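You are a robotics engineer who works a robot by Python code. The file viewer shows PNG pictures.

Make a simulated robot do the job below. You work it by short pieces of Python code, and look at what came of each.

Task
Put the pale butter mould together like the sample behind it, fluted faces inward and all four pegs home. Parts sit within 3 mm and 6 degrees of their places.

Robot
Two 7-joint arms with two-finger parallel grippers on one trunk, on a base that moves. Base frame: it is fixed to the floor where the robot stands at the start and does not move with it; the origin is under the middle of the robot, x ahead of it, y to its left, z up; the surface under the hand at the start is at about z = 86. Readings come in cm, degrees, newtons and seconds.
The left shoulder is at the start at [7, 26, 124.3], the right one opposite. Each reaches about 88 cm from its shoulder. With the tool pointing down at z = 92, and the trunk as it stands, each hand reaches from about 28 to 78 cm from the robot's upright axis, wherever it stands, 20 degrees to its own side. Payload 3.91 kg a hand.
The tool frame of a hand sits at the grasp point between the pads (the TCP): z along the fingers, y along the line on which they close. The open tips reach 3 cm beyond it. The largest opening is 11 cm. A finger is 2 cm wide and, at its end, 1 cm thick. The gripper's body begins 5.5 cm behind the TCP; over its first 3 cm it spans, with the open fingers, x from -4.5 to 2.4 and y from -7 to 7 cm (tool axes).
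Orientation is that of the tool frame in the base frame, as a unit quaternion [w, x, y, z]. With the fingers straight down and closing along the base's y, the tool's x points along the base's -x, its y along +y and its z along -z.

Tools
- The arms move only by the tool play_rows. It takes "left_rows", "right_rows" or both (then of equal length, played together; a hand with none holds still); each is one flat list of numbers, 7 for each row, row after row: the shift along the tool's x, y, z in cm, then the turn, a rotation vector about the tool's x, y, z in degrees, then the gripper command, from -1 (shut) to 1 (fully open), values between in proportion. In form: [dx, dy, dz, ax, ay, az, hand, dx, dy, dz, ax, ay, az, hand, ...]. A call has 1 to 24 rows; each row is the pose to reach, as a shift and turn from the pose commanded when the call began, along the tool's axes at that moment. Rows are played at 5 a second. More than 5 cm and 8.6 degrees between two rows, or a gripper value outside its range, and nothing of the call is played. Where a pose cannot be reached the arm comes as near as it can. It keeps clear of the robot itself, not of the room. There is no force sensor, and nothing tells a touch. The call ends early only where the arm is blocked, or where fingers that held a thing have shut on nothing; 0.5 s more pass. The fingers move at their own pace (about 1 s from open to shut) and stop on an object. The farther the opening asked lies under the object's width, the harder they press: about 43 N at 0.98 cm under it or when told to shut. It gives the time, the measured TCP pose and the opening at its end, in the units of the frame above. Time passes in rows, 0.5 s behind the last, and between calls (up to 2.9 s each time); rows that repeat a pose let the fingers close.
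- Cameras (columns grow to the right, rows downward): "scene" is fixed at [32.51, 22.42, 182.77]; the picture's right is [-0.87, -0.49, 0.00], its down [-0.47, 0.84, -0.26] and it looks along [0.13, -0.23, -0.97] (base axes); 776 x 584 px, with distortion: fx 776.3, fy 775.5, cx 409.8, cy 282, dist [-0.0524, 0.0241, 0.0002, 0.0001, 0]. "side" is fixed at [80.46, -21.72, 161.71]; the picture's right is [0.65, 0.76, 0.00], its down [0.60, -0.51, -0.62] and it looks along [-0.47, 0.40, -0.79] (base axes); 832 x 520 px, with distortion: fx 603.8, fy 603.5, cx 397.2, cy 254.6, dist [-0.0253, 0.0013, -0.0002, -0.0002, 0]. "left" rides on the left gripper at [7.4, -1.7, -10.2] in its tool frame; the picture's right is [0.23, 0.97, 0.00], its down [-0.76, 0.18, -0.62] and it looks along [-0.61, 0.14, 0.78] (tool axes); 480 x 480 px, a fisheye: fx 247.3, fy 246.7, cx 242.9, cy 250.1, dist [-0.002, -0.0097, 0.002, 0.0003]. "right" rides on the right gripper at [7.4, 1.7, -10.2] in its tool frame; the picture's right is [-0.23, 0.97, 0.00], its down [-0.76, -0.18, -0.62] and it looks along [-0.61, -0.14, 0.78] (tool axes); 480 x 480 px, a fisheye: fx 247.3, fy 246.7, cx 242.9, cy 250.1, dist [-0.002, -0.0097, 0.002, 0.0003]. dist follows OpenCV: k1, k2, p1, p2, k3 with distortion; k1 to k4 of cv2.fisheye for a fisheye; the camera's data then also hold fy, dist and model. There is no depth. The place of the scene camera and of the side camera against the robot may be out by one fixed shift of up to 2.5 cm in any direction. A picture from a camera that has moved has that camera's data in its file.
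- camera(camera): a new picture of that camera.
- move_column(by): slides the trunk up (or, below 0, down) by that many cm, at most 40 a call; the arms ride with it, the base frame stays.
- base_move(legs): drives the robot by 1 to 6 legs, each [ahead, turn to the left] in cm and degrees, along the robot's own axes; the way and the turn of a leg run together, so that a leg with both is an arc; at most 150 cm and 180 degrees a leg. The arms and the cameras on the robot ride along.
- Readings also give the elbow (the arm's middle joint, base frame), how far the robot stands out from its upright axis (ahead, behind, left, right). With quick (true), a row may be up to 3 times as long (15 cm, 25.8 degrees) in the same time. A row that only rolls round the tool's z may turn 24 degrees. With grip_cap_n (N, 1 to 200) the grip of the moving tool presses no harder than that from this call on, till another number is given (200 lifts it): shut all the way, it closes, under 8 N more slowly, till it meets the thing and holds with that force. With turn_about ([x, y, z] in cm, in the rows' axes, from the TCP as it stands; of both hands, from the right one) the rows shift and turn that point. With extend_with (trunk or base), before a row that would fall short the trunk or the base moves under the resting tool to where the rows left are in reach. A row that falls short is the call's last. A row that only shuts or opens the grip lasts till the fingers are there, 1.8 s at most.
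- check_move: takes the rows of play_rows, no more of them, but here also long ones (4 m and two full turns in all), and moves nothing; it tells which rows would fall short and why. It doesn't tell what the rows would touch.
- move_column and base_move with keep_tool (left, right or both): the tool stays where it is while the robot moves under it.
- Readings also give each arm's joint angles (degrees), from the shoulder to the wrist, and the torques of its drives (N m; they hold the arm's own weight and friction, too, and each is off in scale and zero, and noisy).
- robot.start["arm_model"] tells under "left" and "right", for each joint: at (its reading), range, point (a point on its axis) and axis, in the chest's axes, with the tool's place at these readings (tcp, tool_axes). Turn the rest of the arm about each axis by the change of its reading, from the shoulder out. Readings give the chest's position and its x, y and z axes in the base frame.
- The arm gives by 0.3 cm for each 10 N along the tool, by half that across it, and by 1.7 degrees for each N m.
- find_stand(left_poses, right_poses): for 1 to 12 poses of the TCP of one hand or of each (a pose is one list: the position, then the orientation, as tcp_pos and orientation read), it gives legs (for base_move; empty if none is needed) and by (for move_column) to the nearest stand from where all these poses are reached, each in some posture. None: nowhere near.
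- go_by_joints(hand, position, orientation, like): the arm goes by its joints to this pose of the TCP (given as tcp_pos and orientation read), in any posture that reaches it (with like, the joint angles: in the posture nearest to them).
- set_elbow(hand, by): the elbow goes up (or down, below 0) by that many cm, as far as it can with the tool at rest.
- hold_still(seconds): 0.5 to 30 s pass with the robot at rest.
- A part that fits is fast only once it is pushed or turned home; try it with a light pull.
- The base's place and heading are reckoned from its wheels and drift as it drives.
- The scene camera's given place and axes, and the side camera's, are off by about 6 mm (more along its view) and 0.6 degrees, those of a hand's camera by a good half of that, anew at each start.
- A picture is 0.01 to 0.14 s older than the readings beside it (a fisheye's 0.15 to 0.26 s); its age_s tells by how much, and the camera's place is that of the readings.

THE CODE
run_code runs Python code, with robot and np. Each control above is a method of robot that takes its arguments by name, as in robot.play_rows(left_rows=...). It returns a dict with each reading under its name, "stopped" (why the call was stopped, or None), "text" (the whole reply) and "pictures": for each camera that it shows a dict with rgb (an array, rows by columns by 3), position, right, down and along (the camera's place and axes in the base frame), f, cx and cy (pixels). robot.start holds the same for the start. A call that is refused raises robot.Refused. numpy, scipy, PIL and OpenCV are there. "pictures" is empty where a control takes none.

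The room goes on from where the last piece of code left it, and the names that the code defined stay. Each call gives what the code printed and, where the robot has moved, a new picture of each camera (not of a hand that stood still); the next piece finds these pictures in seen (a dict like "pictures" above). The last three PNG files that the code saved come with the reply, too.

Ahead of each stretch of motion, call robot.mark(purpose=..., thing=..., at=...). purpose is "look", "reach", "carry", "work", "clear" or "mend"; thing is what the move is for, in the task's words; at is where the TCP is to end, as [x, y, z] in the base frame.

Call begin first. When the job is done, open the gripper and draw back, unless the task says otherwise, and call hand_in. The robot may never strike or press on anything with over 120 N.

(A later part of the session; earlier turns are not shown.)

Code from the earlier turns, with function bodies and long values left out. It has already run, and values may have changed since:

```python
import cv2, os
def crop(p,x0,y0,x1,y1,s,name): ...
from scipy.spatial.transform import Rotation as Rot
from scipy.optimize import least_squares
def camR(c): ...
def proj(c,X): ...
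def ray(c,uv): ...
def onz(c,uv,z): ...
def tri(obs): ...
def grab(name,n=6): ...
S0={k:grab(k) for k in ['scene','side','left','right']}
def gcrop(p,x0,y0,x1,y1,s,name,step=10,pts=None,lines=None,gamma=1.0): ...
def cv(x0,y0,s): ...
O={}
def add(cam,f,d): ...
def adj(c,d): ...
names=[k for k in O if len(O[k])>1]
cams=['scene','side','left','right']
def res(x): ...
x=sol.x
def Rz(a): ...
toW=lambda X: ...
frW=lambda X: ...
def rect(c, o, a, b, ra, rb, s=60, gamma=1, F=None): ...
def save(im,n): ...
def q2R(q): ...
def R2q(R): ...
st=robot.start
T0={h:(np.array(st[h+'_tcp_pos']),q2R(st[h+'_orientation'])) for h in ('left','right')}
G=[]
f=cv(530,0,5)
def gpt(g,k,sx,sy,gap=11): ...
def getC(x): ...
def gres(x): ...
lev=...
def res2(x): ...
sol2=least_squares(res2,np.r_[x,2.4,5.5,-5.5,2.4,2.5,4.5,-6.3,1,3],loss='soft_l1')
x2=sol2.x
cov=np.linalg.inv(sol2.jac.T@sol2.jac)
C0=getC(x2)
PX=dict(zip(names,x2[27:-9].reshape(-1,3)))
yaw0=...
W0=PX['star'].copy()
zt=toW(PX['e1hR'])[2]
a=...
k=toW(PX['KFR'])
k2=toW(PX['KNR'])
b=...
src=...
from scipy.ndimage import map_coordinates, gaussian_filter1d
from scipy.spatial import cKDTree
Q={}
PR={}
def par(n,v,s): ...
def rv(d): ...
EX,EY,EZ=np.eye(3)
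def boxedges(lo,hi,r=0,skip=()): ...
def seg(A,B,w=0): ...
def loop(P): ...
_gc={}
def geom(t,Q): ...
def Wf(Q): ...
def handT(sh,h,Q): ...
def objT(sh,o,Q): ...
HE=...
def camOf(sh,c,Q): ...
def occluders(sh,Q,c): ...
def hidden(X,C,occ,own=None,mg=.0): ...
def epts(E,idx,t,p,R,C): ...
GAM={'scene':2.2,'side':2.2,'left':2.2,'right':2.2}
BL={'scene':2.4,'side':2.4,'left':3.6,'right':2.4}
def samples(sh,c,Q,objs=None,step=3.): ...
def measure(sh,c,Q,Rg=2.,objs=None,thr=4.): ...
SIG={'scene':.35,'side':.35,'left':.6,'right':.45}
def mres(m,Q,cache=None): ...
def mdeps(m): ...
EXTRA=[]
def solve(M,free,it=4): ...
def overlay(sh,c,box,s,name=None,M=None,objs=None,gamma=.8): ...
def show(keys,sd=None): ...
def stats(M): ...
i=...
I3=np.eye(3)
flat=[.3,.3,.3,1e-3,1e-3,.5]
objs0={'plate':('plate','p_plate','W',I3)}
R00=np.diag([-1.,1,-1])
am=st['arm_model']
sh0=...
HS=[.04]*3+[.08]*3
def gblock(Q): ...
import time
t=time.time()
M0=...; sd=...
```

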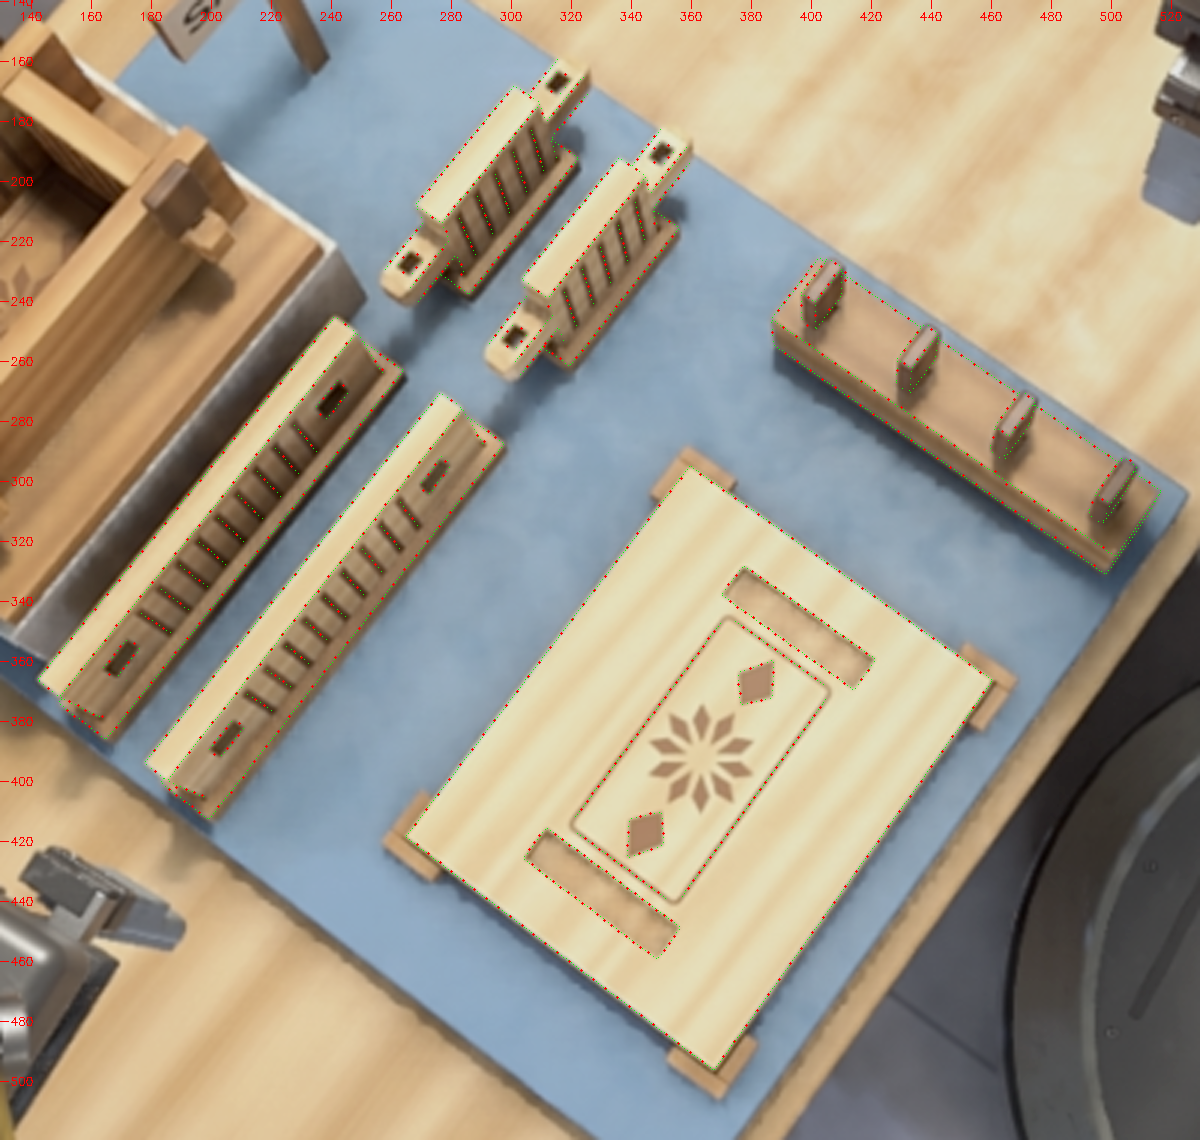

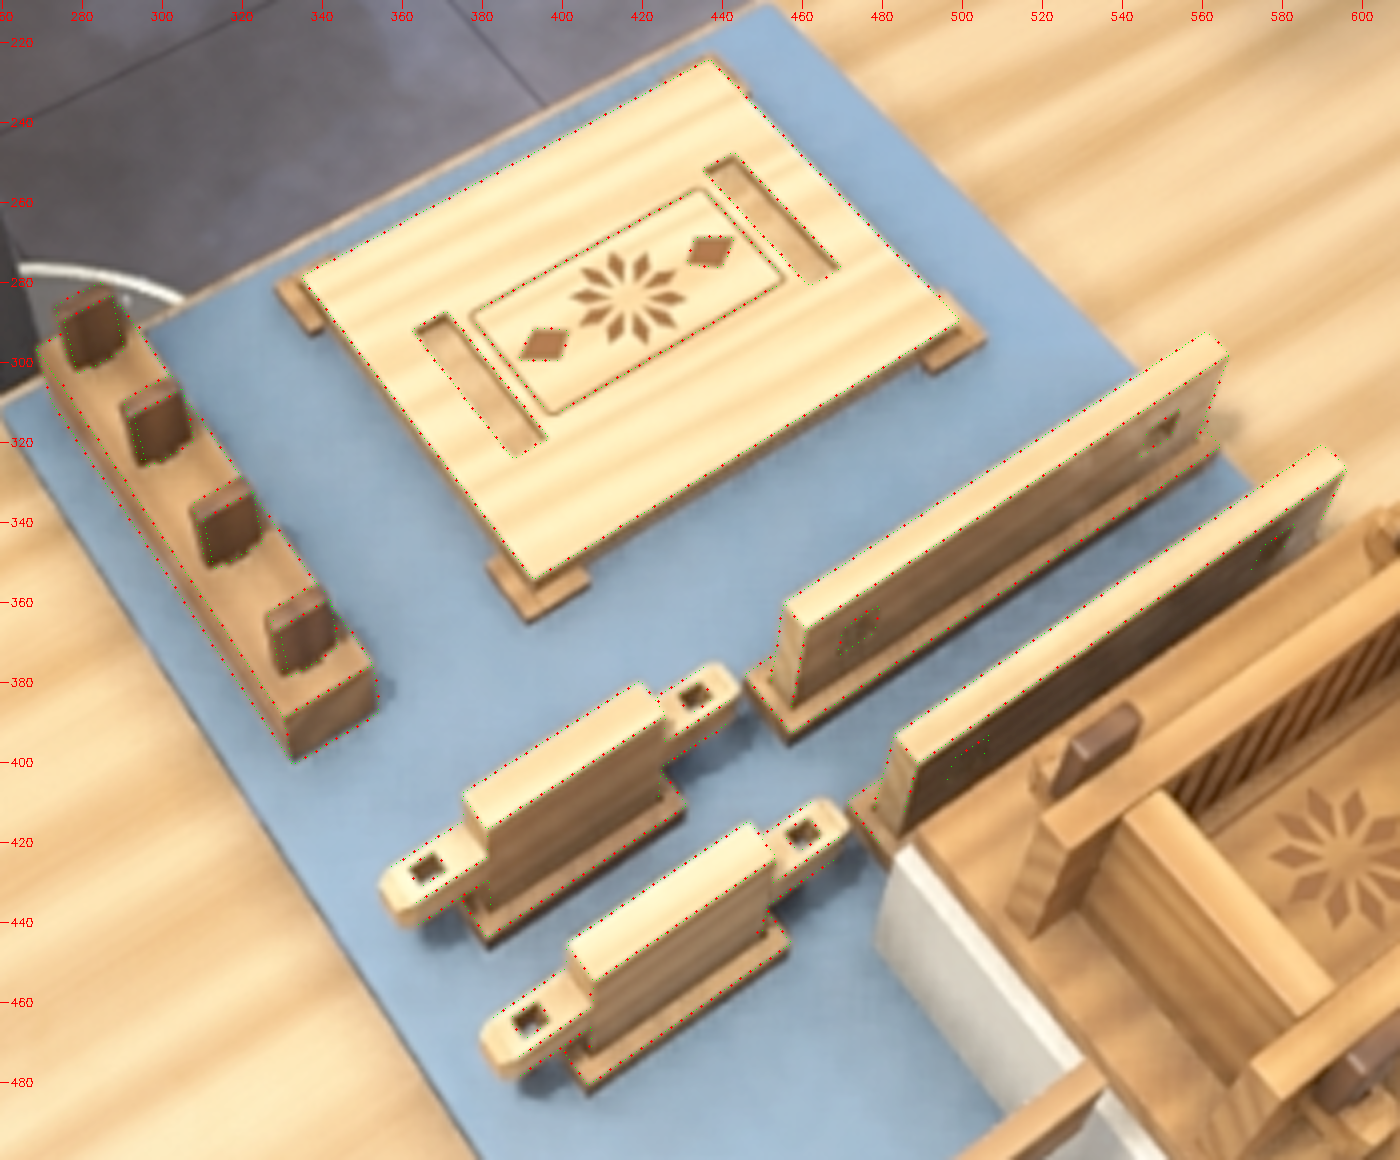

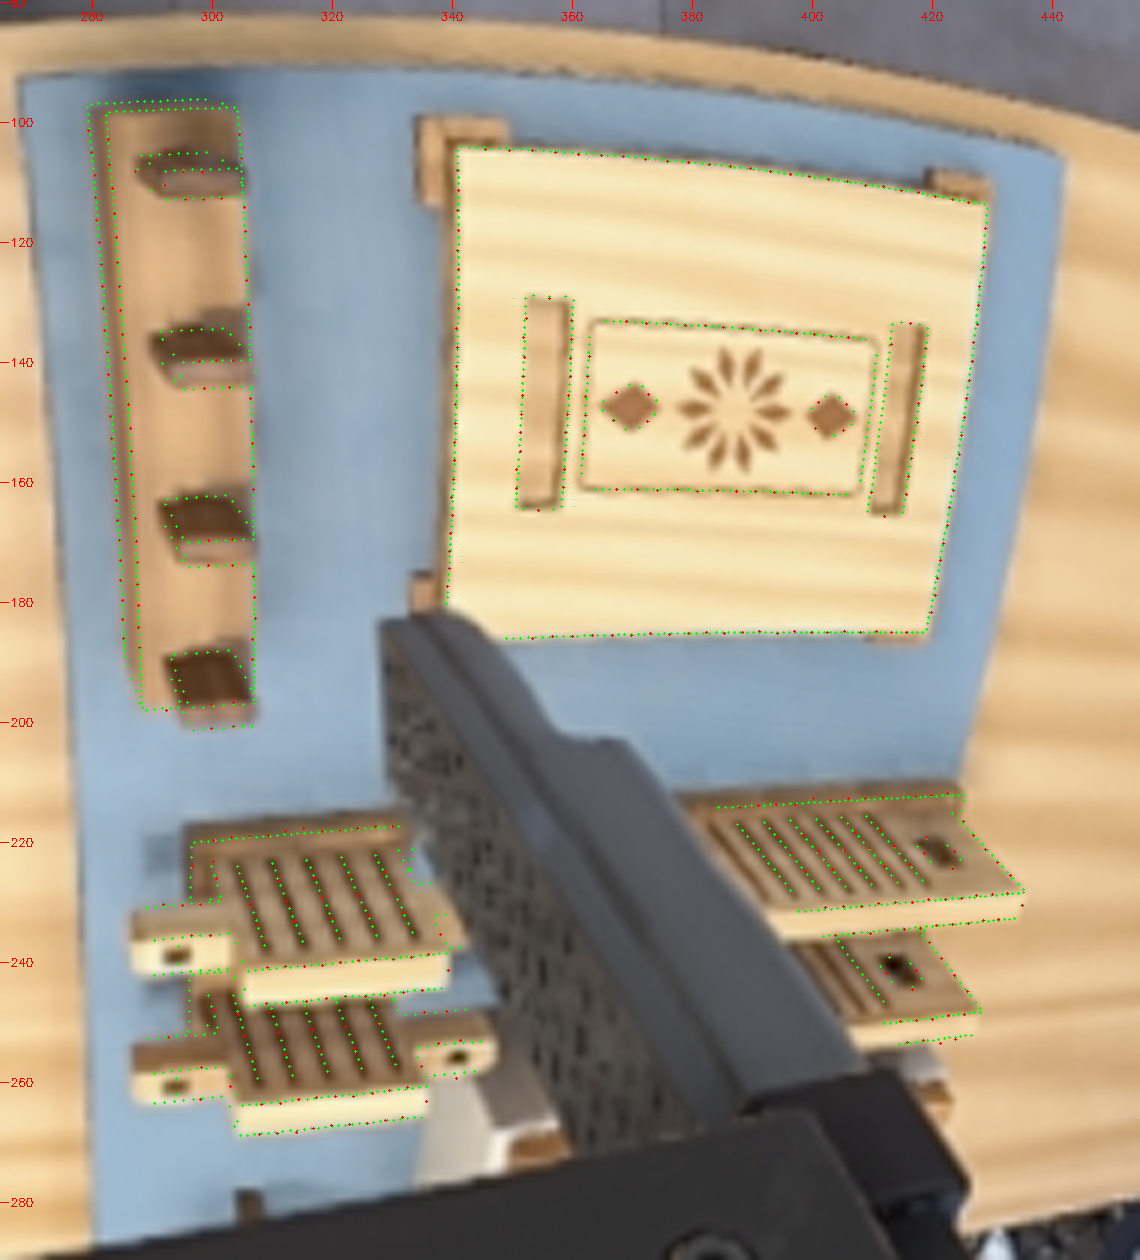

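```python
def frW(X): p,R=Wf(Q); return np.array(X,float)@R.T+p
def toW(X): p,R=Wf(Q); return (np.array(X,float)-p)@R
C0={c:camOf(sh0,c,Q) for c in cams}
print('sign',toW(tri([(C0['scene'],cv(10,60,3)(520,262)),(C0['side'],cv(470,310,5)(310,822))])[0]))
for k in ['S1NR','S1FR','S1NL','KNR','KNL']: print(k,toW(tri([(C0[c],O[k][c]) for c in O[k]])[0]))
for k,b in [('S1FR',(243,674)),('S2FR',(482,968))]:
    X=tri([(C0[c],O[k][c]) for c in O[k]])[0]; uv=cv(470,310,5)(*b)
    hh=np.arange(5,9,.02); e=np.linalg.norm(proj(C0['side'],X-hh[:,None]*EZ)-uv,axis=1); print('side height',hh[e.argmin()],e.min())
src2=r'''
CMD={h:[sh0['T'][h][0].copy(),R00.copy(),11.] for h in HE}
PSI={'left':0.,'right':0.}
def Rh(psi): return rv([0,0,psi])@R00
def gcmd(g): return float(np.clip(g/5.5-1,-1,1))
def mkrows(h,poses):
    p0,R0,_=CMD[h]; rows=[]
    for p,R,g in poses: rows+=[*((p-p0)@R0),*np.degrees(Rot.from_matrix(R0.T@R).as_rotvec()),gcmd(g)]
    return [float(v) for v in rows]
LAST=[robot.start]
def report(r,h):
    p=np.array(r[h+'_tcp_pos']);R=q2R(r[h+'_orientation'])
    print(h,'t',r['time'],'stopped',r['stopped'],'W',np.round(toW(p),2),'read-cmd(W)',np.round((p-CMD[h][0])@Wf(Q)[1],2),np.round(np.degrees(Rot.from_matrix(R@CMD[h][1].T).as_rotvec())@Wf(Q)[1],2),'gap',r[h+'_finger_gap'])
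    print('  q',r[h+'_joint angles'],'tau',r[h+'_joint torques'],'elbow',r[h+'_elbow'],'chest',r['chest position'])
def play(h,poses,**kw):
    r=robot.play_rows(**{h+'_rows':mkrows(h,poses)},**kw); LAST[0]=r
    CMD[h]=[poses[-1][0].copy(),poses[-1][1].copy(),poses[-1][2]]; report(r,h)
    if r['stopped']: print(r['text'])
    return r
def smooth(t): t=np.clip(t,0,1); return t*t*(3-2*t)
def trap(t,a=.2):
    t=np.clip(t,0,1); v=1/(1-a)
    return np.where(t<a,v*t*t/(2*a),np.where(t>1-a,1-v*(1-t)**2/(2*a),v*(t-a/2)))
def curve(pts,rad=3.):
    pts=[np.array(p,float) for p in pts]; out=[pts[0]]
    for a,b,c in zip(pts,pts[1:],pts[2:]):
        l1=np.linalg.norm(b-a);l2=np.linalg.norm(c-b)
        A=b+(a-b)*min(rad/l1,.5);C=b+(c-b)*min(rad/l2,.5)
        out+=[(1-t)**2*A+2*t*(1-t)*b+t*t*C for t in np.linspace(0,1,12)]
    out=np.array(out+[pts[-1]]); s=np.r_[0,np.cumsum(np.linalg.norm(np.diff(out,axis=0),axis=1))]
    return out,s
def path(h,pts,n,dpsi=0,turn=(0,1),Rend=None,gap=None,grip=(0,.6),rad=3.,acc=.3):
    p0,R0,g0=CMD[h]; c,s=curve([p0]+list(pts),rad); gap=g0 if gap is None else gap
    R1=rv([0,0,dpsi])@R0; ex=np.zeros(3) if Rend is None else np.degrees(Rot.from_matrix(Rend@R1.T).as_rotvec())
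    out=[]
    for i in range(1,n+1):
        t=i/n; d=trap(t,acc)*s[-1]; p=np.array([np.interp(d,s,c[:,k]) for k in range(3)])
        a=float(trap((t-turn[0])/(turn[1]-turn[0]),.12))
        out.append((p,rv(ex*a)@rv([0,0,dpsi*a])@R0,g0+(gap-g0)*float(np.clip((t-grip[0])/(grip[1]-grip[0]),0,1))))
    return out
def steps(h,P):
    A=[CMD[h]]+P
    print('max step',round(max(np.linalg.norm(a[0]-b[0]) for a,b in zip(A,A[1:])),2),round(max(np.degrees(Rot.from_matrix(a[1].T@b[1]).magnitude()) for a,b in zip(A,A[1:])),2))
def RW(psi): return Rh(psi+Q['W'][3])
'''
exec(src2)
seqR=[((16,-14,11.7),-90),((16,-14,6.2),-90),((16,-14,11),-90),((0,6.7,10),0),((0,6.7,6.9),0),((0,6.7,12),0),((21.5,-14,11.7),-90),((21.5,-14,6.2),-90),((21.5,-14,11.7),-90),((0,-6.7,10),-180),((0,-6.7,6.9),-180),((0,-6.7,13),-180),((0,-22,18),-180),((7,-18,12),-270),((7,-18,7.5),-270),((5,6.7,10),-270),((-7.4,-18,7.5),-270),((-5,-6.7,10),-270)]
print(robot.check_move(right_rows=mkrows('right',[(frW(p),RW(a),3.4) for p,a in seqR]))['text'])
seqL=[((16,4,11),-90),((16,4,6),-90),((16,4,11),-90),((7.5,0,8),-90),((3.9,0,7.5),-90),((3.9,0,12),-90),((21.5,4,12),-90),((21.5,4,6),-90),((20,4,16),-90),((6,2,16),-180),((-8,0,16),-270),((-8,0,7.5),-270),((-3.9,0,7.5),-270)]
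print(robot.check_move(left_rows=mkrows('left',[(frW(p),RW(a),3.4) for p,a in seqL]))['text'])
```

```text
sign [32.59796655 -9.55189127 12.56365751]
S1NR [27.34973247 -6.68315901 13.75552287]
S1FR [28.40007539 -6.655854   13.67739857]
S1NL [27.3870809  11.65739761 13.65176859]
KNR [26.8163464  -4.25005939 15.06172177]
KNL [26.8601075   9.12568797 15.05709564]
side height 6.39999999999997 1.427649065697786
side height 6.199999999999974 0.75181935280983
right hand would fall short: row 4, 5, 6, 7, 10, 11, 12, 13, 14, 15, 16, 17, 18 (row 4: joint 2, 5 at its end (1 is at the shoulder); short by 8.0 cm and 28.0 degrees; another posture of the arm reaches the last pose; with extend_with the robot looks for a place from which the rows are in reach)
left hand would fall short: row 10, 11, 12, 13 (row 10: joint 5, 7 at its end (1 is at the shoulder); short by 8.1 cm and 155.0 degrees; another posture of the arm reaches the last pose; with extend_with the robot looks for a place from which the rows are in reach)
at 0 s; pictures: scene, side
```

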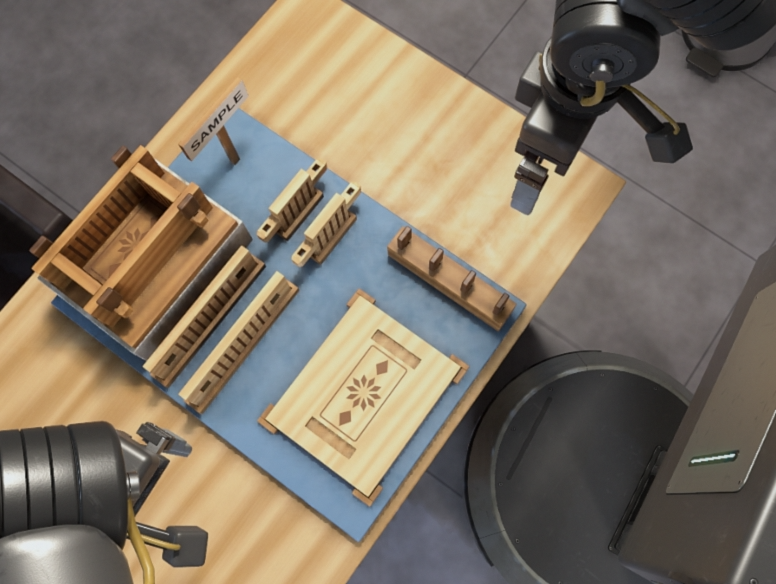

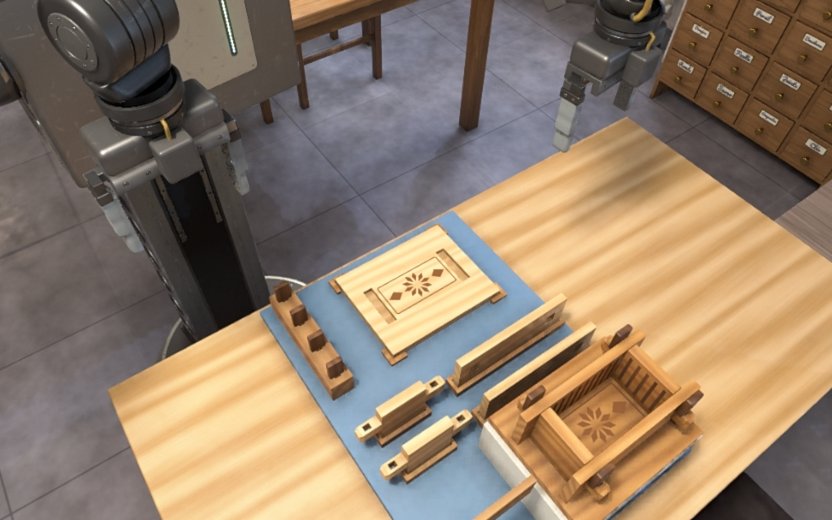

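```python
def fk(h,q,dz=0):
    m=am[h]; R=np.eye(3); t=np.zeros(3); pts=[];axs=[]
    for i in range(7):
        p=np.array(m['point'][i]);a=np.array(m['axis'][i]); pts.append(R@p+t); axs.append(R@a)
        Ri=rv(a*(q[i]-m['at'][i])); t=R@(p-Ri@p)+t; R=R@Ri
    o=np.array([0,0.03,124.28+dz])
    return R@np.array(m['tcp'])+t+o,R@np.array(m['tool_axes']).T,np.array(pts)+o,np.array(axs)
def jac(h,q,dz=0):
    p,R,P,A=fk(h,q,dz); return np.vstack([np.cross(A,p-P).T*np.pi/180,A.T])
def ikbest(h,p,R,dz=0,q0=None):
    lim=np.array(am[h]['range']); q=np.array(q0 if q0 is not None else am[h]['at'],float)
    for it in range(150):
        pp,RR,_,_=fk(h,q,dz); e=np.r_[p-pp,np.degrees(Rot.from_matrix(R@RR.T).as_rotvec())]; J=jac(h,q,dz)
        Ji=J.T@np.linalg.inv(J@J.T+1e-4*np.eye(6)); d=Ji@e; d*=min(1,10/np.abs(d).max())
        g=np.exp(-(q-lim[:,0])/8)-np.exp(-(lim[:,1]-q)/8); g[6]=0
        n=(np.eye(7)-Ji@J)@g/np.linalg.norm(g)*3*(it<140); q=q+d+n
    return q,np.linalg.norm(e),np.minimum(q-lim[:,0],lim[:,1]-q)[:6].min()
pts={'e1':(16,-14,6.2),'e2':(21.5,-14,6.2),'s1':(16,4,6),'s2':(21.5,4,6),'gL':(0,6.7,6),'gR':(0,-6.7,6),'near':(-8,0,7),'far':(8,0,7),'k1':(7,-18,7),'k4':(-7.4,-18,7),'NL':(-5,6.7,9),'FL':(5,6.7,9),'NR':(-5,-6.7,9),'FR':(5,-6.7,9)}
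for h in HE:
    for k,p in pts.items():
        s=f'{h} {k:5s}'
        for up in (0,8):
            q,e,m=ikbest(h,frW(p)+[0,0,up],RW(0)); s+=f' | {np.round(q).astype(int).tolist()} e{e:.1f} m{m:.0f}'
        print(s)
```

```text
left e1    | [100, -11, -122, 61, -63, 25, 159] e0.0 m12 | [110, -11, -124, 65, -63, 34, 162] e0.0 m12
left e2    | [96, -22, -140, 35, -59, 45, 151] e0.0 m1 | [106, -21, -140, 40, -60, 51, 152] e0.0 m2
left s1    | [102, 12, -124, 77, -62, 18, 150] e0.0 m22 | [112, 12, -126, 80, -63, 27, 151] e0.0 m21
left s2    | [99, 4, -127, 54, -64, 27, 138] e0.0 m20 | [108, 4, -129, 58, -66, 35, 139] e0.0 m18
left gL    | [107, 27, -123, 120, -61, 1, 172] e0.0 m23 | [119, 28, -123, 123, -61, 12, 175] e0.0 m21
left gR    | [106, 7, -120, 114, -58, 4, 188] e0.0 m26 | [118, 8, -118, 117, -56, 15, 190] e0.0 m27
left near  | [109, 16, -122, 135, -58, -5, 197] e0.0 m9 | [123, 18, -119, 138, -55, 8, 199] e0.0 m6
left far   | [106, 14, -122, 100, -60, 11, 168] e0.0 m24 | [117, 14, -123, 102, -60, 21, 170] e0.0 m24
left k1    | [104, -10, -117, 85, -62, 16, 180] e0.0 m13 | [115, -9, -116, 88, -60, 26, 182] e0.0 m14
left k4    | [106, -10, -112, 116, -61, 4, 208] e0.0 m13 | [119, -8, -108, 119, -57, 15, 210] e0.0 m15
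left NL    | [112, 29, -123, 132, -61, 0, 182] e0.0 m12 | [126, 30, -122, 134, -60, 13, 183] e0.0 m10
left FL    | [110, 25, -123, 110, -61, 9, 166] e0.0 m23 | [122, 25, -124, 111, -62, 20, 167] e0.0 m22
left NR    | [112, 6, -118, 126, -57, 3, 199] e0.0 m18 | [124, 9, -115, 128, -55, 15, 200] e0.0 m16
left FR    | [110, 6, -120, 104, -58, 12, 180] e0.0 m26 | [121, 7, -120, 106, -57, 23, 181] e0.0 m27
right e1    | [101, -7, -122, 67, -62, 23, -188] e0.0 m16 | [111, -7, -124, 70, -62, 32, -185] e0.0 m16
right e2    | [97, -14, -130, 43, -64, 34, -202] e0.0 m9 | [107, -14, -131, 47, -65, 42, -199] e0.0 m9
right s1    | [85, -38, -183, 10, 0, 75, -135] e0.1 m-36 | [101, -39, -169, 23, -16, 74, -149] e0.0 m-22
right s2    | [90, -36, -179, 18, 1, 71, -138] e4.6 m-32 | [91, -37, -178, 7, 0, 84, -139] e4.0 m-31
right gL    | [98, -37, -117, 50, -69, 25, -174] e0.0 m-14 | [112, -36, -116, 55, -66, 36, -169] e0.0 m-13
right gR    | [102, -14, -113, 91, -63, 12, -159] e0.0 m9 | [114, -13, -112, 95, -61, 22, -155] e0.0 m10
right near  | [101, -25, -106, 88, -70, 10, -150] e0.0 m-2 | [115, -24, -103, 91, -66, 22, -147] e0.0 m-1
right far   | [100, -27, -119, 53, -68, 26, -181] e0.0 m-4 | [111, -26, -120, 58, -66, 37, -177] e0.0 m-3
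right k1    | [106, 2, -120, 98, -59, 12, -169] e0.0 m25 | [117, 3, -119, 101, -58, 22, -167] e0.0 m26
right k4    | [108, -3, -115, 125, -58, 1, -140] e0.0 m19 | [121, -1, -111, 128, -55, 12, -138] e0.0 m16
right NL    | [102, -35, -108, 63, -72, 20, -164] e0.0 m-12 | [117, -34, -107, 66, -68, 33, -160] e0.0 m-11
right FL    | [105, -40, -135, 44, -54, 46, -169] e0.0 m-17 | [118, -39, -133, 49, -50, 54, -165] e0.0 m-16
right NR    | [107, -15, -110, 101, -63, 12, -148] e0.0 m8 | [120, -13, -107, 103, -60, 23, -146] e0.0 m10
right FR    | [106, -13, -115, 83, -63, 19, -167] e0.0 m10 | [117, -13, -115, 85, -61, 29, -165] e0.0 m10
at 0 s; pictures: none, as the robot has not moved
```

```python
def chk(h,seq): print(robot.check_move(**{h+'_rows':mkrows(h,[(frW(p),RW(a),3.4) for p,a in seq])})['text'])
chk('right',[((21.5,-14,11.7),-90),((21.5,-14,6.2),-90),((21.5,-14,15),-90),((0,-6.7,12),-180),((0,-6.7,6.6),-180),((0,-6.7,13),-180),((0,-34,22),-180)])
chk('left',[((16,-14,12),-90),((16,-14,6.2),-90),((16,-14,15),-90),((0,6.7,15),0),((0,6.7,6.6),0),((0,6.7,13),0),((16,4,12),-90)])
chk('left',[((16,4,11),-90),((16,4,6),-90),((16,4,11),-90),((7.5,0,8),-90),((3.9,0,7.5),-90),((3.9,0,12),-90),((21.5,4,12),-90),((21.5,4,6),-90),((20,4,16),-90),((10,2,16),-150),((0,2,16),-210),((-8,0,16),-270),((-8,0,7.5),-270),((-3.9,0,7.5),-270)])
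# elbow sweep at the left groove
q,e,m=ikbest('left',frW((0,6.7,8)),RW(0))
for sg in (-1,1):
    qq=q.copy()
    for i in range(60):
        pp,RR,_,_=fk('left',qq); e=np.r_[frW((0,6.7,8))-pp,np.degrees(Rot.from_matrix(RW(0)@RR.T).as_rotvec())]; J=jac('left',qq)
        n=np.linalg.svd(J)[2][-1]; n*=np.sign(n[4])*sg; qq=qq+np.linalg.pinv(J)@e+n
        if i%15==14: print(np.round(qq),np.round(fk('left',qq)[2][3]))
```

```text
right hand would fall short: row 4, 5, 6, 7 (row 4: joint 3, 7 at its end (1 is at the shoulder); short by 14.0 cm and 166.0 degrees; another posture of the arm reaches the last pose; with extend_with the robot looks for a place from which the rows are in reach)
every row is in reach
left hand would fall short: row 11, 12, 13, 14 (row 11: joint 5, 7 at its end (1 is at the shoulder); short by 4.9 cm and 146.0 degrees; another posture of the arm reaches the last pose; with extend_with the robot looks for a place from which the rows are in reach)
[ 104.   30. -113.  120.  -70.    2.  172.] [ 40.  43. 131.]
[  97.   32. -103.  120.  -79.    1.  171.] [ 41.  43. 128.]
[ 91.  33. -93. 119. -87.  -1. 170.] [ 41.  44. 125.]
[ 84.  32. -83. 119. -96.  -2. 170.] [ 40.  44. 121.]
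[ 115.   24. -133.  121.  -52.    5.  174.] [ 40.  39. 138.]
[ 120.   19. -142.  121.  -42.    6.  176.] [ 40.  37. 140.]
[ 124.   14. -150.  122.  -32.    6.  177.] [ 39.  33. 143.]
[ 127.    7. -159.  122.  -21.    7.  178.] [ 39.  30. 144.]
at 0 s; pictures: scene, side
```

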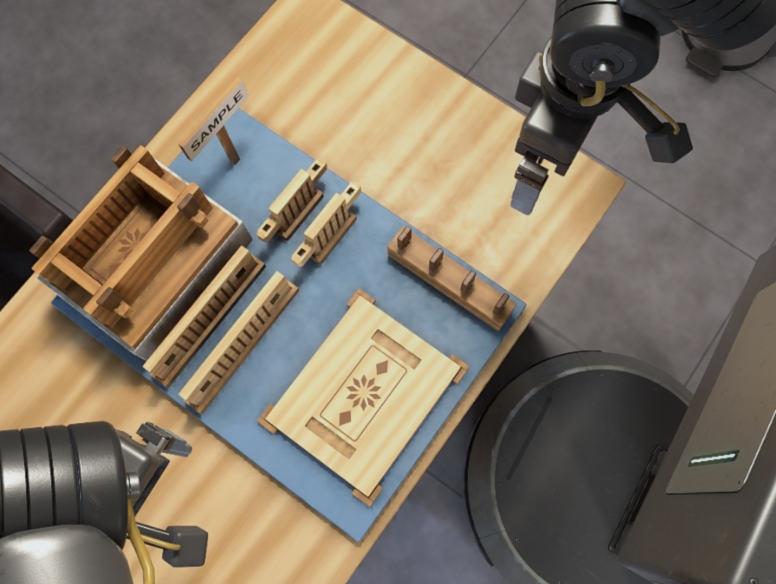

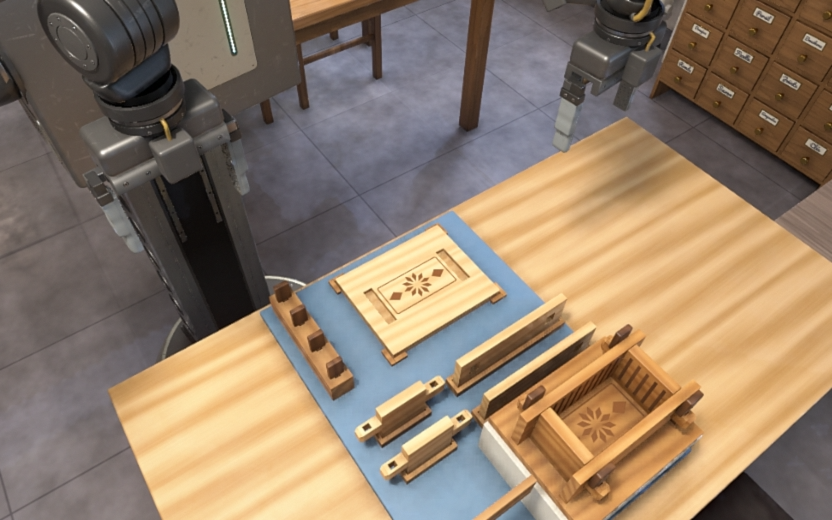

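```python
def chk(h,seq,psi0):
    rows=[];p0,R0,_=CMD[h]
    for p,a in seq: rows+=[*((frW(p)-p0)@R0),0,0,-(a-psi0),0]
    t=robot.check_move(**{h+'_rows':[float(v) for v in rows]})['text']; print(t); return 'every row' in t
ok=chk('right',[((21.5,-14,11.7),-90),((21.5,-14,6.2),-90),((21.5,-14,15),-90),((0,-6.7,12),-180),((0,-6.7,6.6),-180),((0,-6.7,13),-180),((0,-34,22),-180)],6.15)
chk('left',[((16,-14,12),-180),((16,-14,7.5),-180),((16,-14,15),-180),((0,6.7,15),-90),((0,6.7,7.6),-90),((0,6.7,13),-90),((16,4,12),-90),((16,4,6),-90),((16,4,11),-90),((7.5,0,8),-90),((3.9,0,7.5),-90),((3.9,0,12),-90),((21.5,4,12),-90),((21.5,4,6),-90),((20,4,16),-90),((-8,0,16),-270),((-8,0,7.5),-270),((-3.9,0,7.5),-270)],6.15)
if ok:
    tgt=frW((21.5,-14,11.7))
    P=path('right',[frW((21.3,-14,16)),tgt],16,dpsi=-90+Q['W'][3],turn=(0,.9),gap=3.4,rad=6); steps('right',P)
    robot.mark(purpose='reach',thing='rear end piece of the pale butter mould',at=frW((21.5,-14,6.2)).tolist())
    r=play('right',P); print(r['text'])
```

```text
every row is in reach
every row is in reach
max step 3.21 7.59
right t 3.8 stopped None W [ 21.31 -13.95  11.66] read-cmd(W) [-0.19  0.05 -0.04] [0.   0.   0.15] gap 3.42
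  q [102.4, -12.9, -125.2, 44.2, -70.6, 35.3, -114.5] tau [31.95, 1.88, 2.53, -8.36, -0.07, 0.06, -0.12] elbow [43.07, -15.15, 130.32] chest [-0.02, 0.14, 124.26]
time: 3.8
left_tcp_pos: [53.08, 34.82, 116.68]
left_orientation: [0.001, 0.0, 1.0, 0.0]
left_finger_gap: 11.0
left_joint angles: [129.7, 38.3, -120.7, 94.9, -83.7, 29.7, 140.0]
left_joint torques: [16.22, -3.05, 9.83, -4.61, -0.01, 0.18, -0.14]
left_elbow: [32.03, 47.33, 143.02]
right_tcp_pos: [63.85, -1.94, 100.38]
right_orientation: [0.0, 0.743, 0.669, 0.0]
right_finger_gap: 3.42
right_joint angles: [102.4, -12.9, -125.2, 44.2, -70.6, 35.3, -114.5]
right_joint torques: [31.95, 1.88, 2.53, -8.36, -0.07, 0.06, -0.12]
right_elbow: [43.07, -15.15, 130.32]
right joints allow a turn about the tool's z of: [300.0, -80.0]
trunk travel left (down, up): [-75.3, 18.7]
robot x, y, heading: [-0.02, -0.11, -0.1]
stands out: [69.7, 28.4, 55.7, 32.8]
chest position: [-0.02, 0.14, 124.26]
chest axes: [[1.0, 0.0, -0.0002], [0.0, 1.0, -0.0006], [0.0002, 0.0006, 1.0]]
at 4 s; pictures: scene, right, side
```

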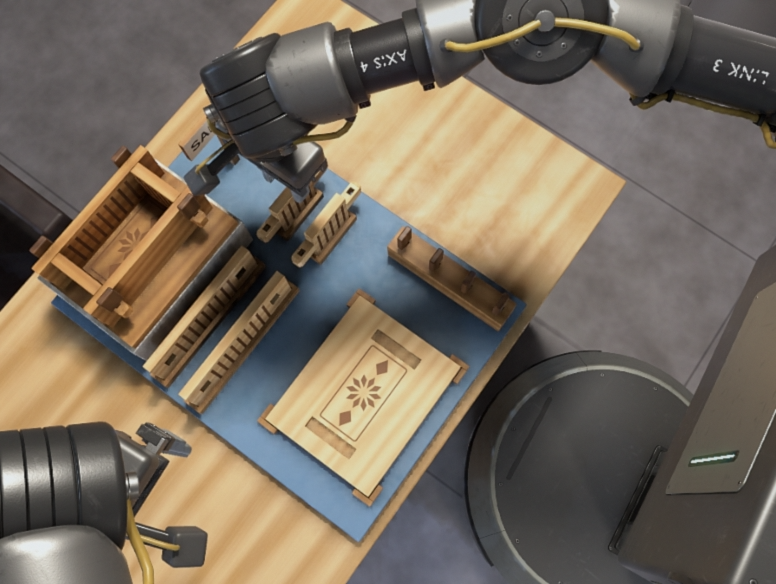

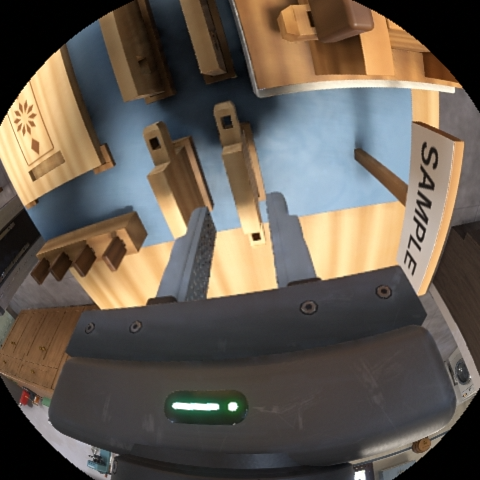

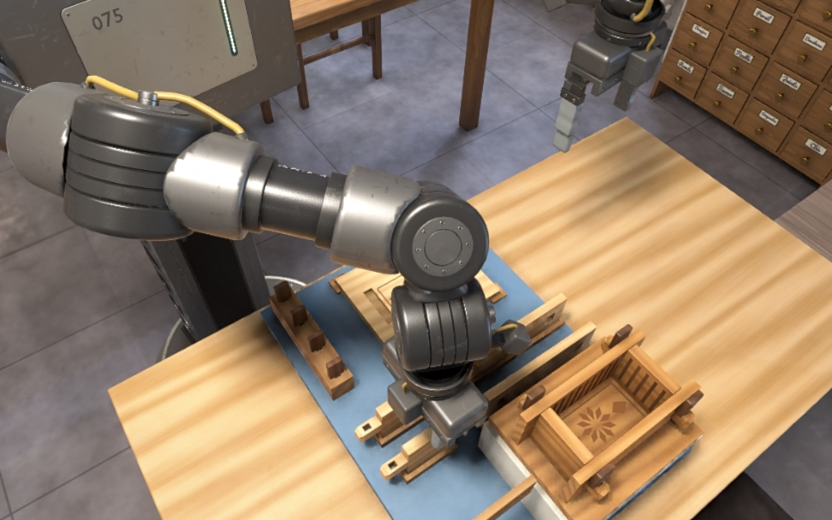

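```python
src3=r'''
OBJ=dict(objs0); SH=[sh0]; MALL={'0':M0}
def shot(cs=cams,n=4):
    nm=str(len(SH)); pics={c:grab(c,n if c in HE else 1) for c in cs}; r=LAST[0]
    T={}
    for h in HE:
        p=np.array(r[h+'_tcp_pos']);R=q2R(r[h+'_orientation'])
        if h in pics:
            Rc=camR(pics[h]).T@HE[h][1]; pc=pics[h]['position']-Rc@HE[h][0]
            print(h,'cam-implied minus reading',np.round(pc-p,2),np.round(np.degrees(Rot.from_matrix(Rc@R.T).as_rotvec()),2))
            p=(p+pc)/2; R=Rot.from_matrix([R,Rot.from_matrix(Rc).as_matrix()]).mean().as_matrix()
        T[h]=(p,R); par('h'+h[0]+nm,np.zeros(6),[.06]*3+[.1]*3)
    sh=dict(name=nm,pics=pics,T=T,hp={h:'h'+h[0]+nm for h in HE},gap={h:r[h+'_finger_gap'] for h in HE},elbow={h:r[h+'_elbow'] for h in HE},objs=dict(OBJ),cmd={h:[np.copy(v) for v in CMD[h]] for h in HE})
    SH.append(sh); return sh
def rvec(R): return np.degrees(Rot.from_matrix(R).as_rotvec())
def hand_err(sh,h):
    p,R=handT(sh,h,Q); c=sh['cmd'][h]; RWm=Wf(Q)[1]
    print(sh['name'],h,'true W',np.round(toW(p),2),'true-cmd',np.round((p-c[0])@RWm,2),np.round(rvec(R@c[1].T)@RWm,2))
def objW(sh,o):
    p,R=objT(sh,o,Q); return toW(p),Wf(Q)[1].T@R
def fit(sh,free,Rs=(4,2.5,1.5,1.2),cs=None,objs=None):
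    for Rg in Rs:
        M=sum([measure(sh,c,Q,Rg if c in HE else min(Rg,2),objs) for c in (cs or sh['pics'])],[]); sd=solve(M,free,3)
    MALL[sh['name']]=M; stats(M); return sd
def bundle(it=3):
    M=sum(MALL.values(),[]); fr=set(['g'])
    for m in M: fr|=mdeps(m)
    return solve(M,sorted(fr),it)
GL=['W','c_left','c_right']
'''
exec(src3)
sh=shot()
PR[sh['hp']['right']][1][:]=[.2]*3+[.3]*3
fit(sh,list(sh['hp'].values())); hand_err(sh,'right');hand_err(sh,'left')
PR[sh['hp']['right']][1][:]=[.06]*3+[.1]*3
sd=bundle(); fit(sh,list(sh['hp'].values()),(1.5,)); sd=bundle()
show(GL+['d_end','d_side','d_peg','p_e1','p_e2','hl0','hr0','hl1','hr1'],sd); hand_err(sh,'right');hand_err(sh,'left')
overlay(sh,'right',(0,0,330,320),4,'a.png',MALL[sh['name']]); gcrop(sh['pics']['right'],250,0,400,80,8,'b.png')
```

```text
left cam-implied minus reading [-0.15 -0.04 -0.17] [-0.05  0.09  0.06]
right cam-implied minus reading [ 0.12 -0.17  0.17] [-0.02  0.05 -0.17]
{('1', 'scene'): (772, 0.11), ('1', 'side'): (179, 0.11), ('1', 'left'): (369, 0.14), ('1', 'right'): (534, 0.24)}
1 right true W [ 21.35 -13.92  11.76] true-cmd [-0.15  0.08  0.06] [0.01 0.   0.04]
1 left true W [ 6.54 21.35 27.91] true-cmd [ 0.03  0.   -0.04] [-0.08  0.04  0.01]
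{('1', 'scene'): (781, 0.09), ('1', 'side'): (179, 0.11), ('1', 'left'): (382, 0.15), ('1', 'right'): (545, 0.17)}
W [44.17, 14.2, 88.71, -6.19] +-[0.04, 0.03, 0.08, 0.06]
c_left [-0.0, -0.19, -0.36, -0.29, 0.07, -0.07] +-[0.02, 0.01, 0.06, 0.06, 0.08, 0.07]
c_right [-0.04, 0.38, 0.2, 0.47, -0.37, 0.07] +-[0.02, 0.01, 0.06, 0.05, 0.07, 0.06]
d_end [0.68, 3.26, 7.3, 1.98, 3.74, 5.0, 0.48, 0.37, 1.2] +-[0.0, 0.01, 0.3, 0.01, 0.02, 0.01, 0.01, 0.01, 0.01]
d_side [0.57, 9.19, 6.7, 1.87, 3.77, 6.7, 0.78, 1.2] +-[0.0, 0.01, 0.3, 0.03, 0.03, 0.01, 0.01, 0.0]
d_peg [0.37, 1.02, 3.49, 0.1, 0.3, 0.3, 2.2] +-[0.01, 0.02, 0.05, 0.04, 0.15, 0.1, 0.0]
p_e1 [16.01, -14.02, 6.22, 0.0, 0.0, 0.01] +-[0.02, 0.02, 0.02, 0.0, 0.0, 0.05]
p_e2 [21.51, -14.02, 6.2, 0.0, 0.0, -0.01] +-[0.02, 0.02, 0.02, 0.0, 0.0, 0.05]
hl0 [0.01, -0.01, 0.0, 0.01, -0.01, 0.03] +-[0.03, 0.03, 0.03, 0.06, 0.07, 0.06]
hr0 [0.01, 0.0, -0.02, 0.02, 0.01, -0.07] +-[0.03, 0.03, 0.03, 0.05, 0.07, 0.06]
hl1 [-0.04, -0.05, 0.03, -0.03, 0.09, -0.01] +-[0.04, 0.04, 0.04, 0.07, 0.08, 0.07]
hr1 [-0.01, 0.06, 0.01, 0.02, -0.04, -0.03] +-[0.04, 0.04, 0.04, 0.07, 0.06, 0.06]
1 right true W [ 21.36 -13.94  11.76] true-cmd [-0.13  0.03  0.05] [ 0.01 -0.01  0.04]
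1 left true W [ 6.53 21.37 27.92] true-cmd [ 0.05  0.01 -0.04] [-0.05  0.01  0.02]
at 4 s; pictures: a.png, b.png
```

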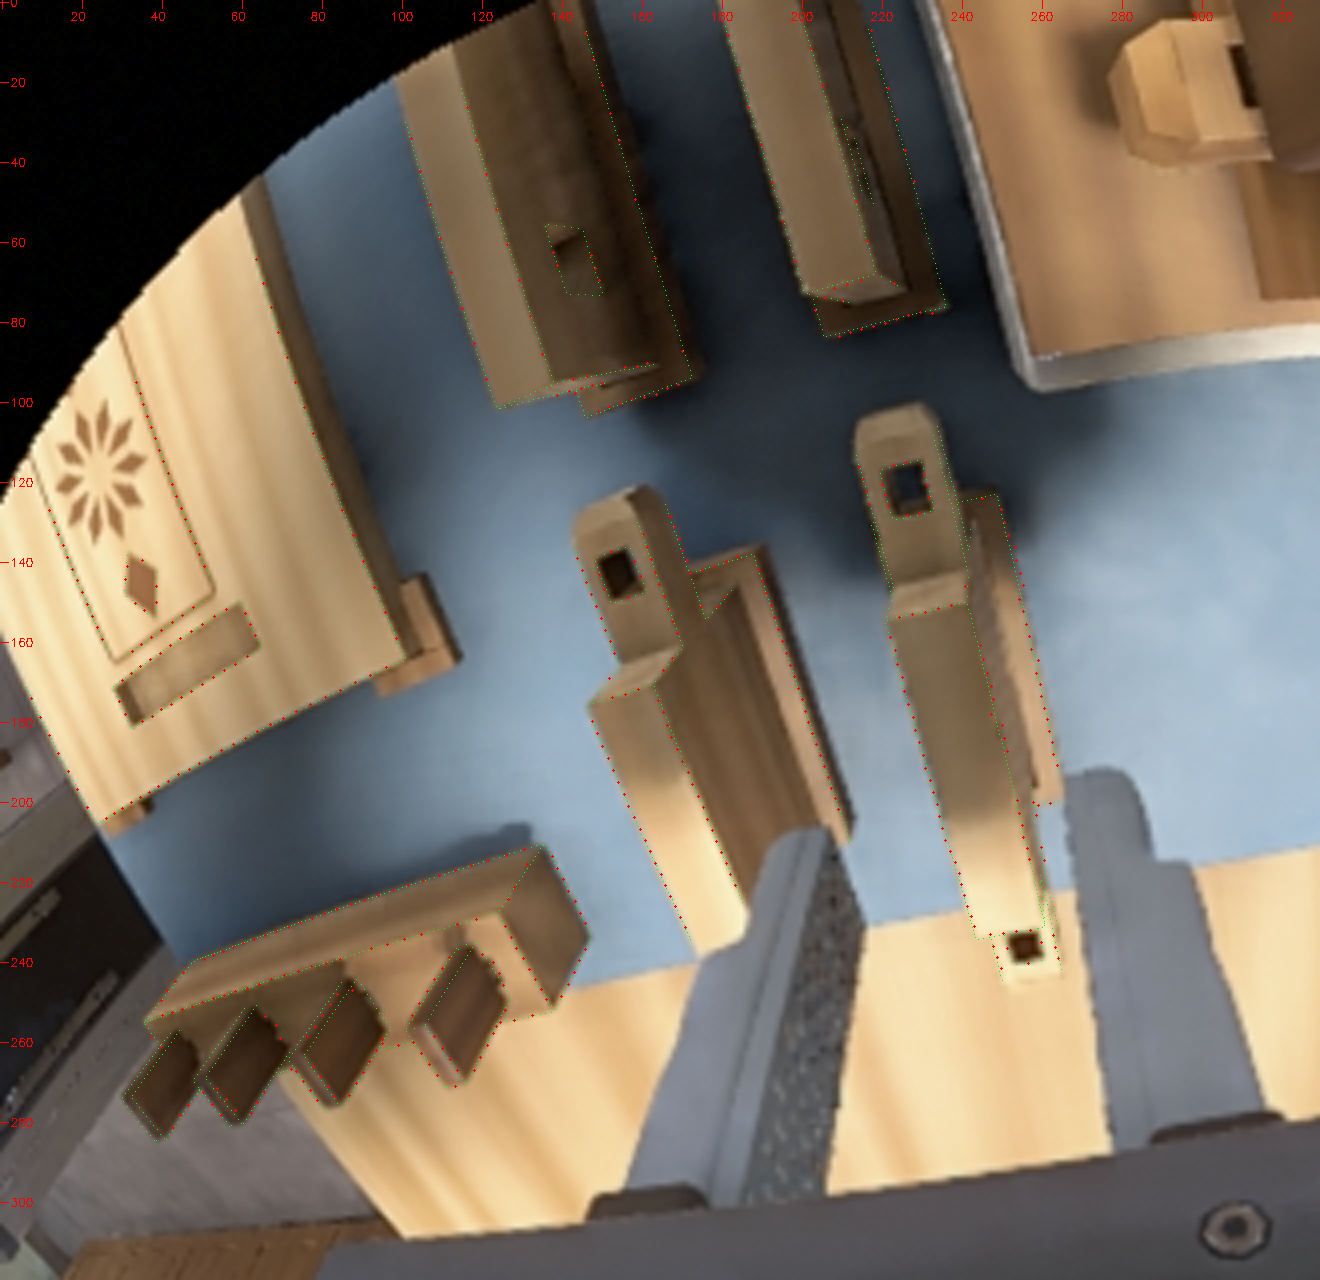

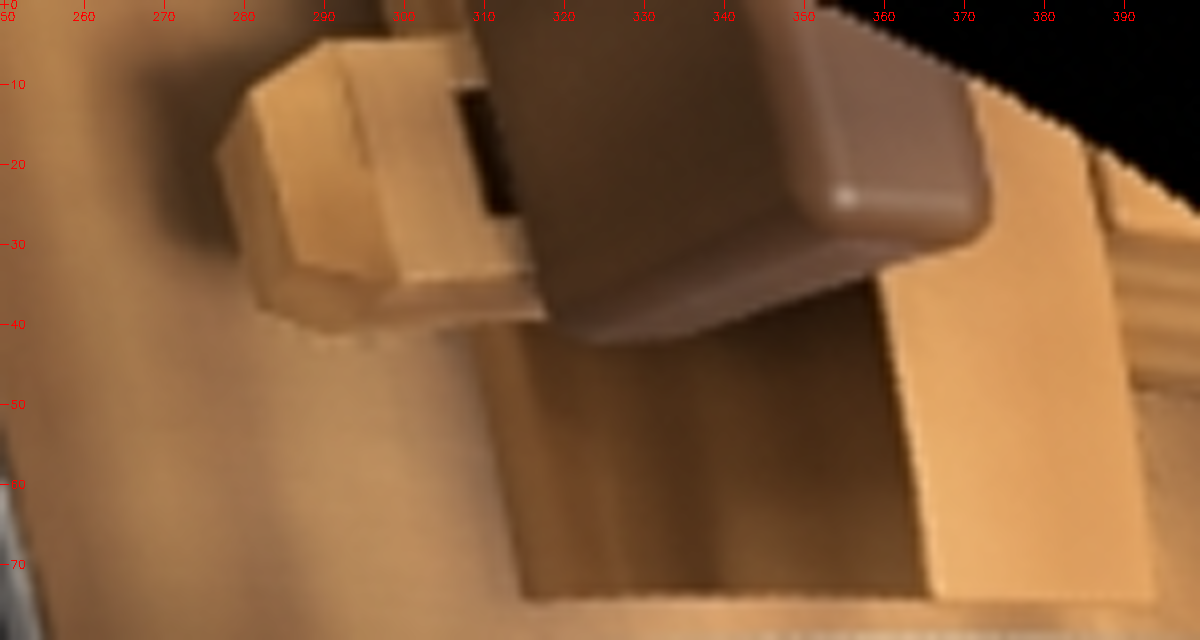

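```python
src3=src3.replace("[.06]*3+[.1]*3","[.08]*3+[.1]*3").replace("OBJ=dict(objs0); SH=[sh0]; MALL={'0':M0}","").replace("            print(h,'cam-implied","            #print(h,'cam-implied")
exec(src3)
for k in ['hl1','hr1']: PR[k][1][:3]=.08
def dW(d): return Wf(Q)[1]@np.array(d,float)
def grip(h,g): return [(CMD[h][0].copy(),CMD[h][1].copy(),g)]
P=path('right',[CMD['right'][0]+dW((.13,-.06,-5.4))],5)
P+=[(P[-1][0],P[-1][1],0)]
r=play('right',P,grip_cap_n=35)
sh=shot()
def hold(o,h,sh):
    p,R=objT(sh,o,Q); ph,Rh_=handT(sh,h,Q); n='p_'+o+'_h'+sh['name']
    Rrel=Rh_.T@R; R0=np.round(Rrel)
    par(n,[*((p-ph)@Rh_),*rvec(Rrel@R0.T)],[.2,.2,.2,1.5,1.5,1.5]); OBJ[o]=(OBJ[o][0],n,h,R0); sh['objs'][o]=OBJ[o]; return n
def free_obj(o,sh,src=None,sig=[.15,.15,.15,1.,1.,1.]):
    p,R=objW(src or sh,o); R0=np.round(R); n='p_'+o+'_w'+sh['name']
    par(n,[*p,*rvec(R@R0.T)],sig); OBJ[o]=(OBJ[o][0],n,'W',R0); sh['objs'][o]=OBJ[o]; return n
def where(sh,o):
    p,R=objW(sh,o); print(o,'W',np.round(p,2),'rot',np.round(rvec(R@np.round(R).T),2))
fit(sh,list(sh['hp'].values())); n=hold('e2','right',sh); sd=fit(sh,list(sh['hp'].values())+[n],(2.5,1.5,1.2))
hand_err(sh,'right'); show([n],sd); where(sh,'e2')
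overlay(sh,'right',(60,0,390,320),4,'a.png',MALL[sh['name']])
```

```text
right t 6.2 stopped None W [ 21.59 -13.98   6.16] read-cmd(W) [-0.03  0.05 -0.15] [0.   0.   0.15] gap 1.32
  q [96.5, -14.0, -128.2, 40.7, -66.5, 33.8, -114.3] tau [32.11, -0.14, 2.66, -8.3, 0.0, -0.04, -0.09] elbow [43.29, -14.47, 126.36] chest [-0.02, 0.09, 124.26]
{('2', 'scene'): (740, 0.1), ('2', 'side'): (87, 0.15), ('2', 'left'): (368, 0.16), ('2', 'right'): (449, 0.22)}
{('2', 'scene'): (740, 0.1), ('2', 'side'): (99, 0.1), ('2', 'left'): (370, 0.15), ('2', 'right'): (515, 0.22)}
2 right true W [ 21.68 -14.02   6.23] true-cmd [ 0.06  0.01 -0.09] [0.03 0.09 0.13]
p_e2_h2 [-0.0, -0.03, 0.01, 0.05, -0.03, 0.11] +-[0.01, 0.01, 0.03, 0.16, 0.29, 0.1]
e2 W [ 21.65 -14.02   6.22] rot [-0.    0.14  0.04]
at 6 s; pictures: scene, right, side, a.png
```

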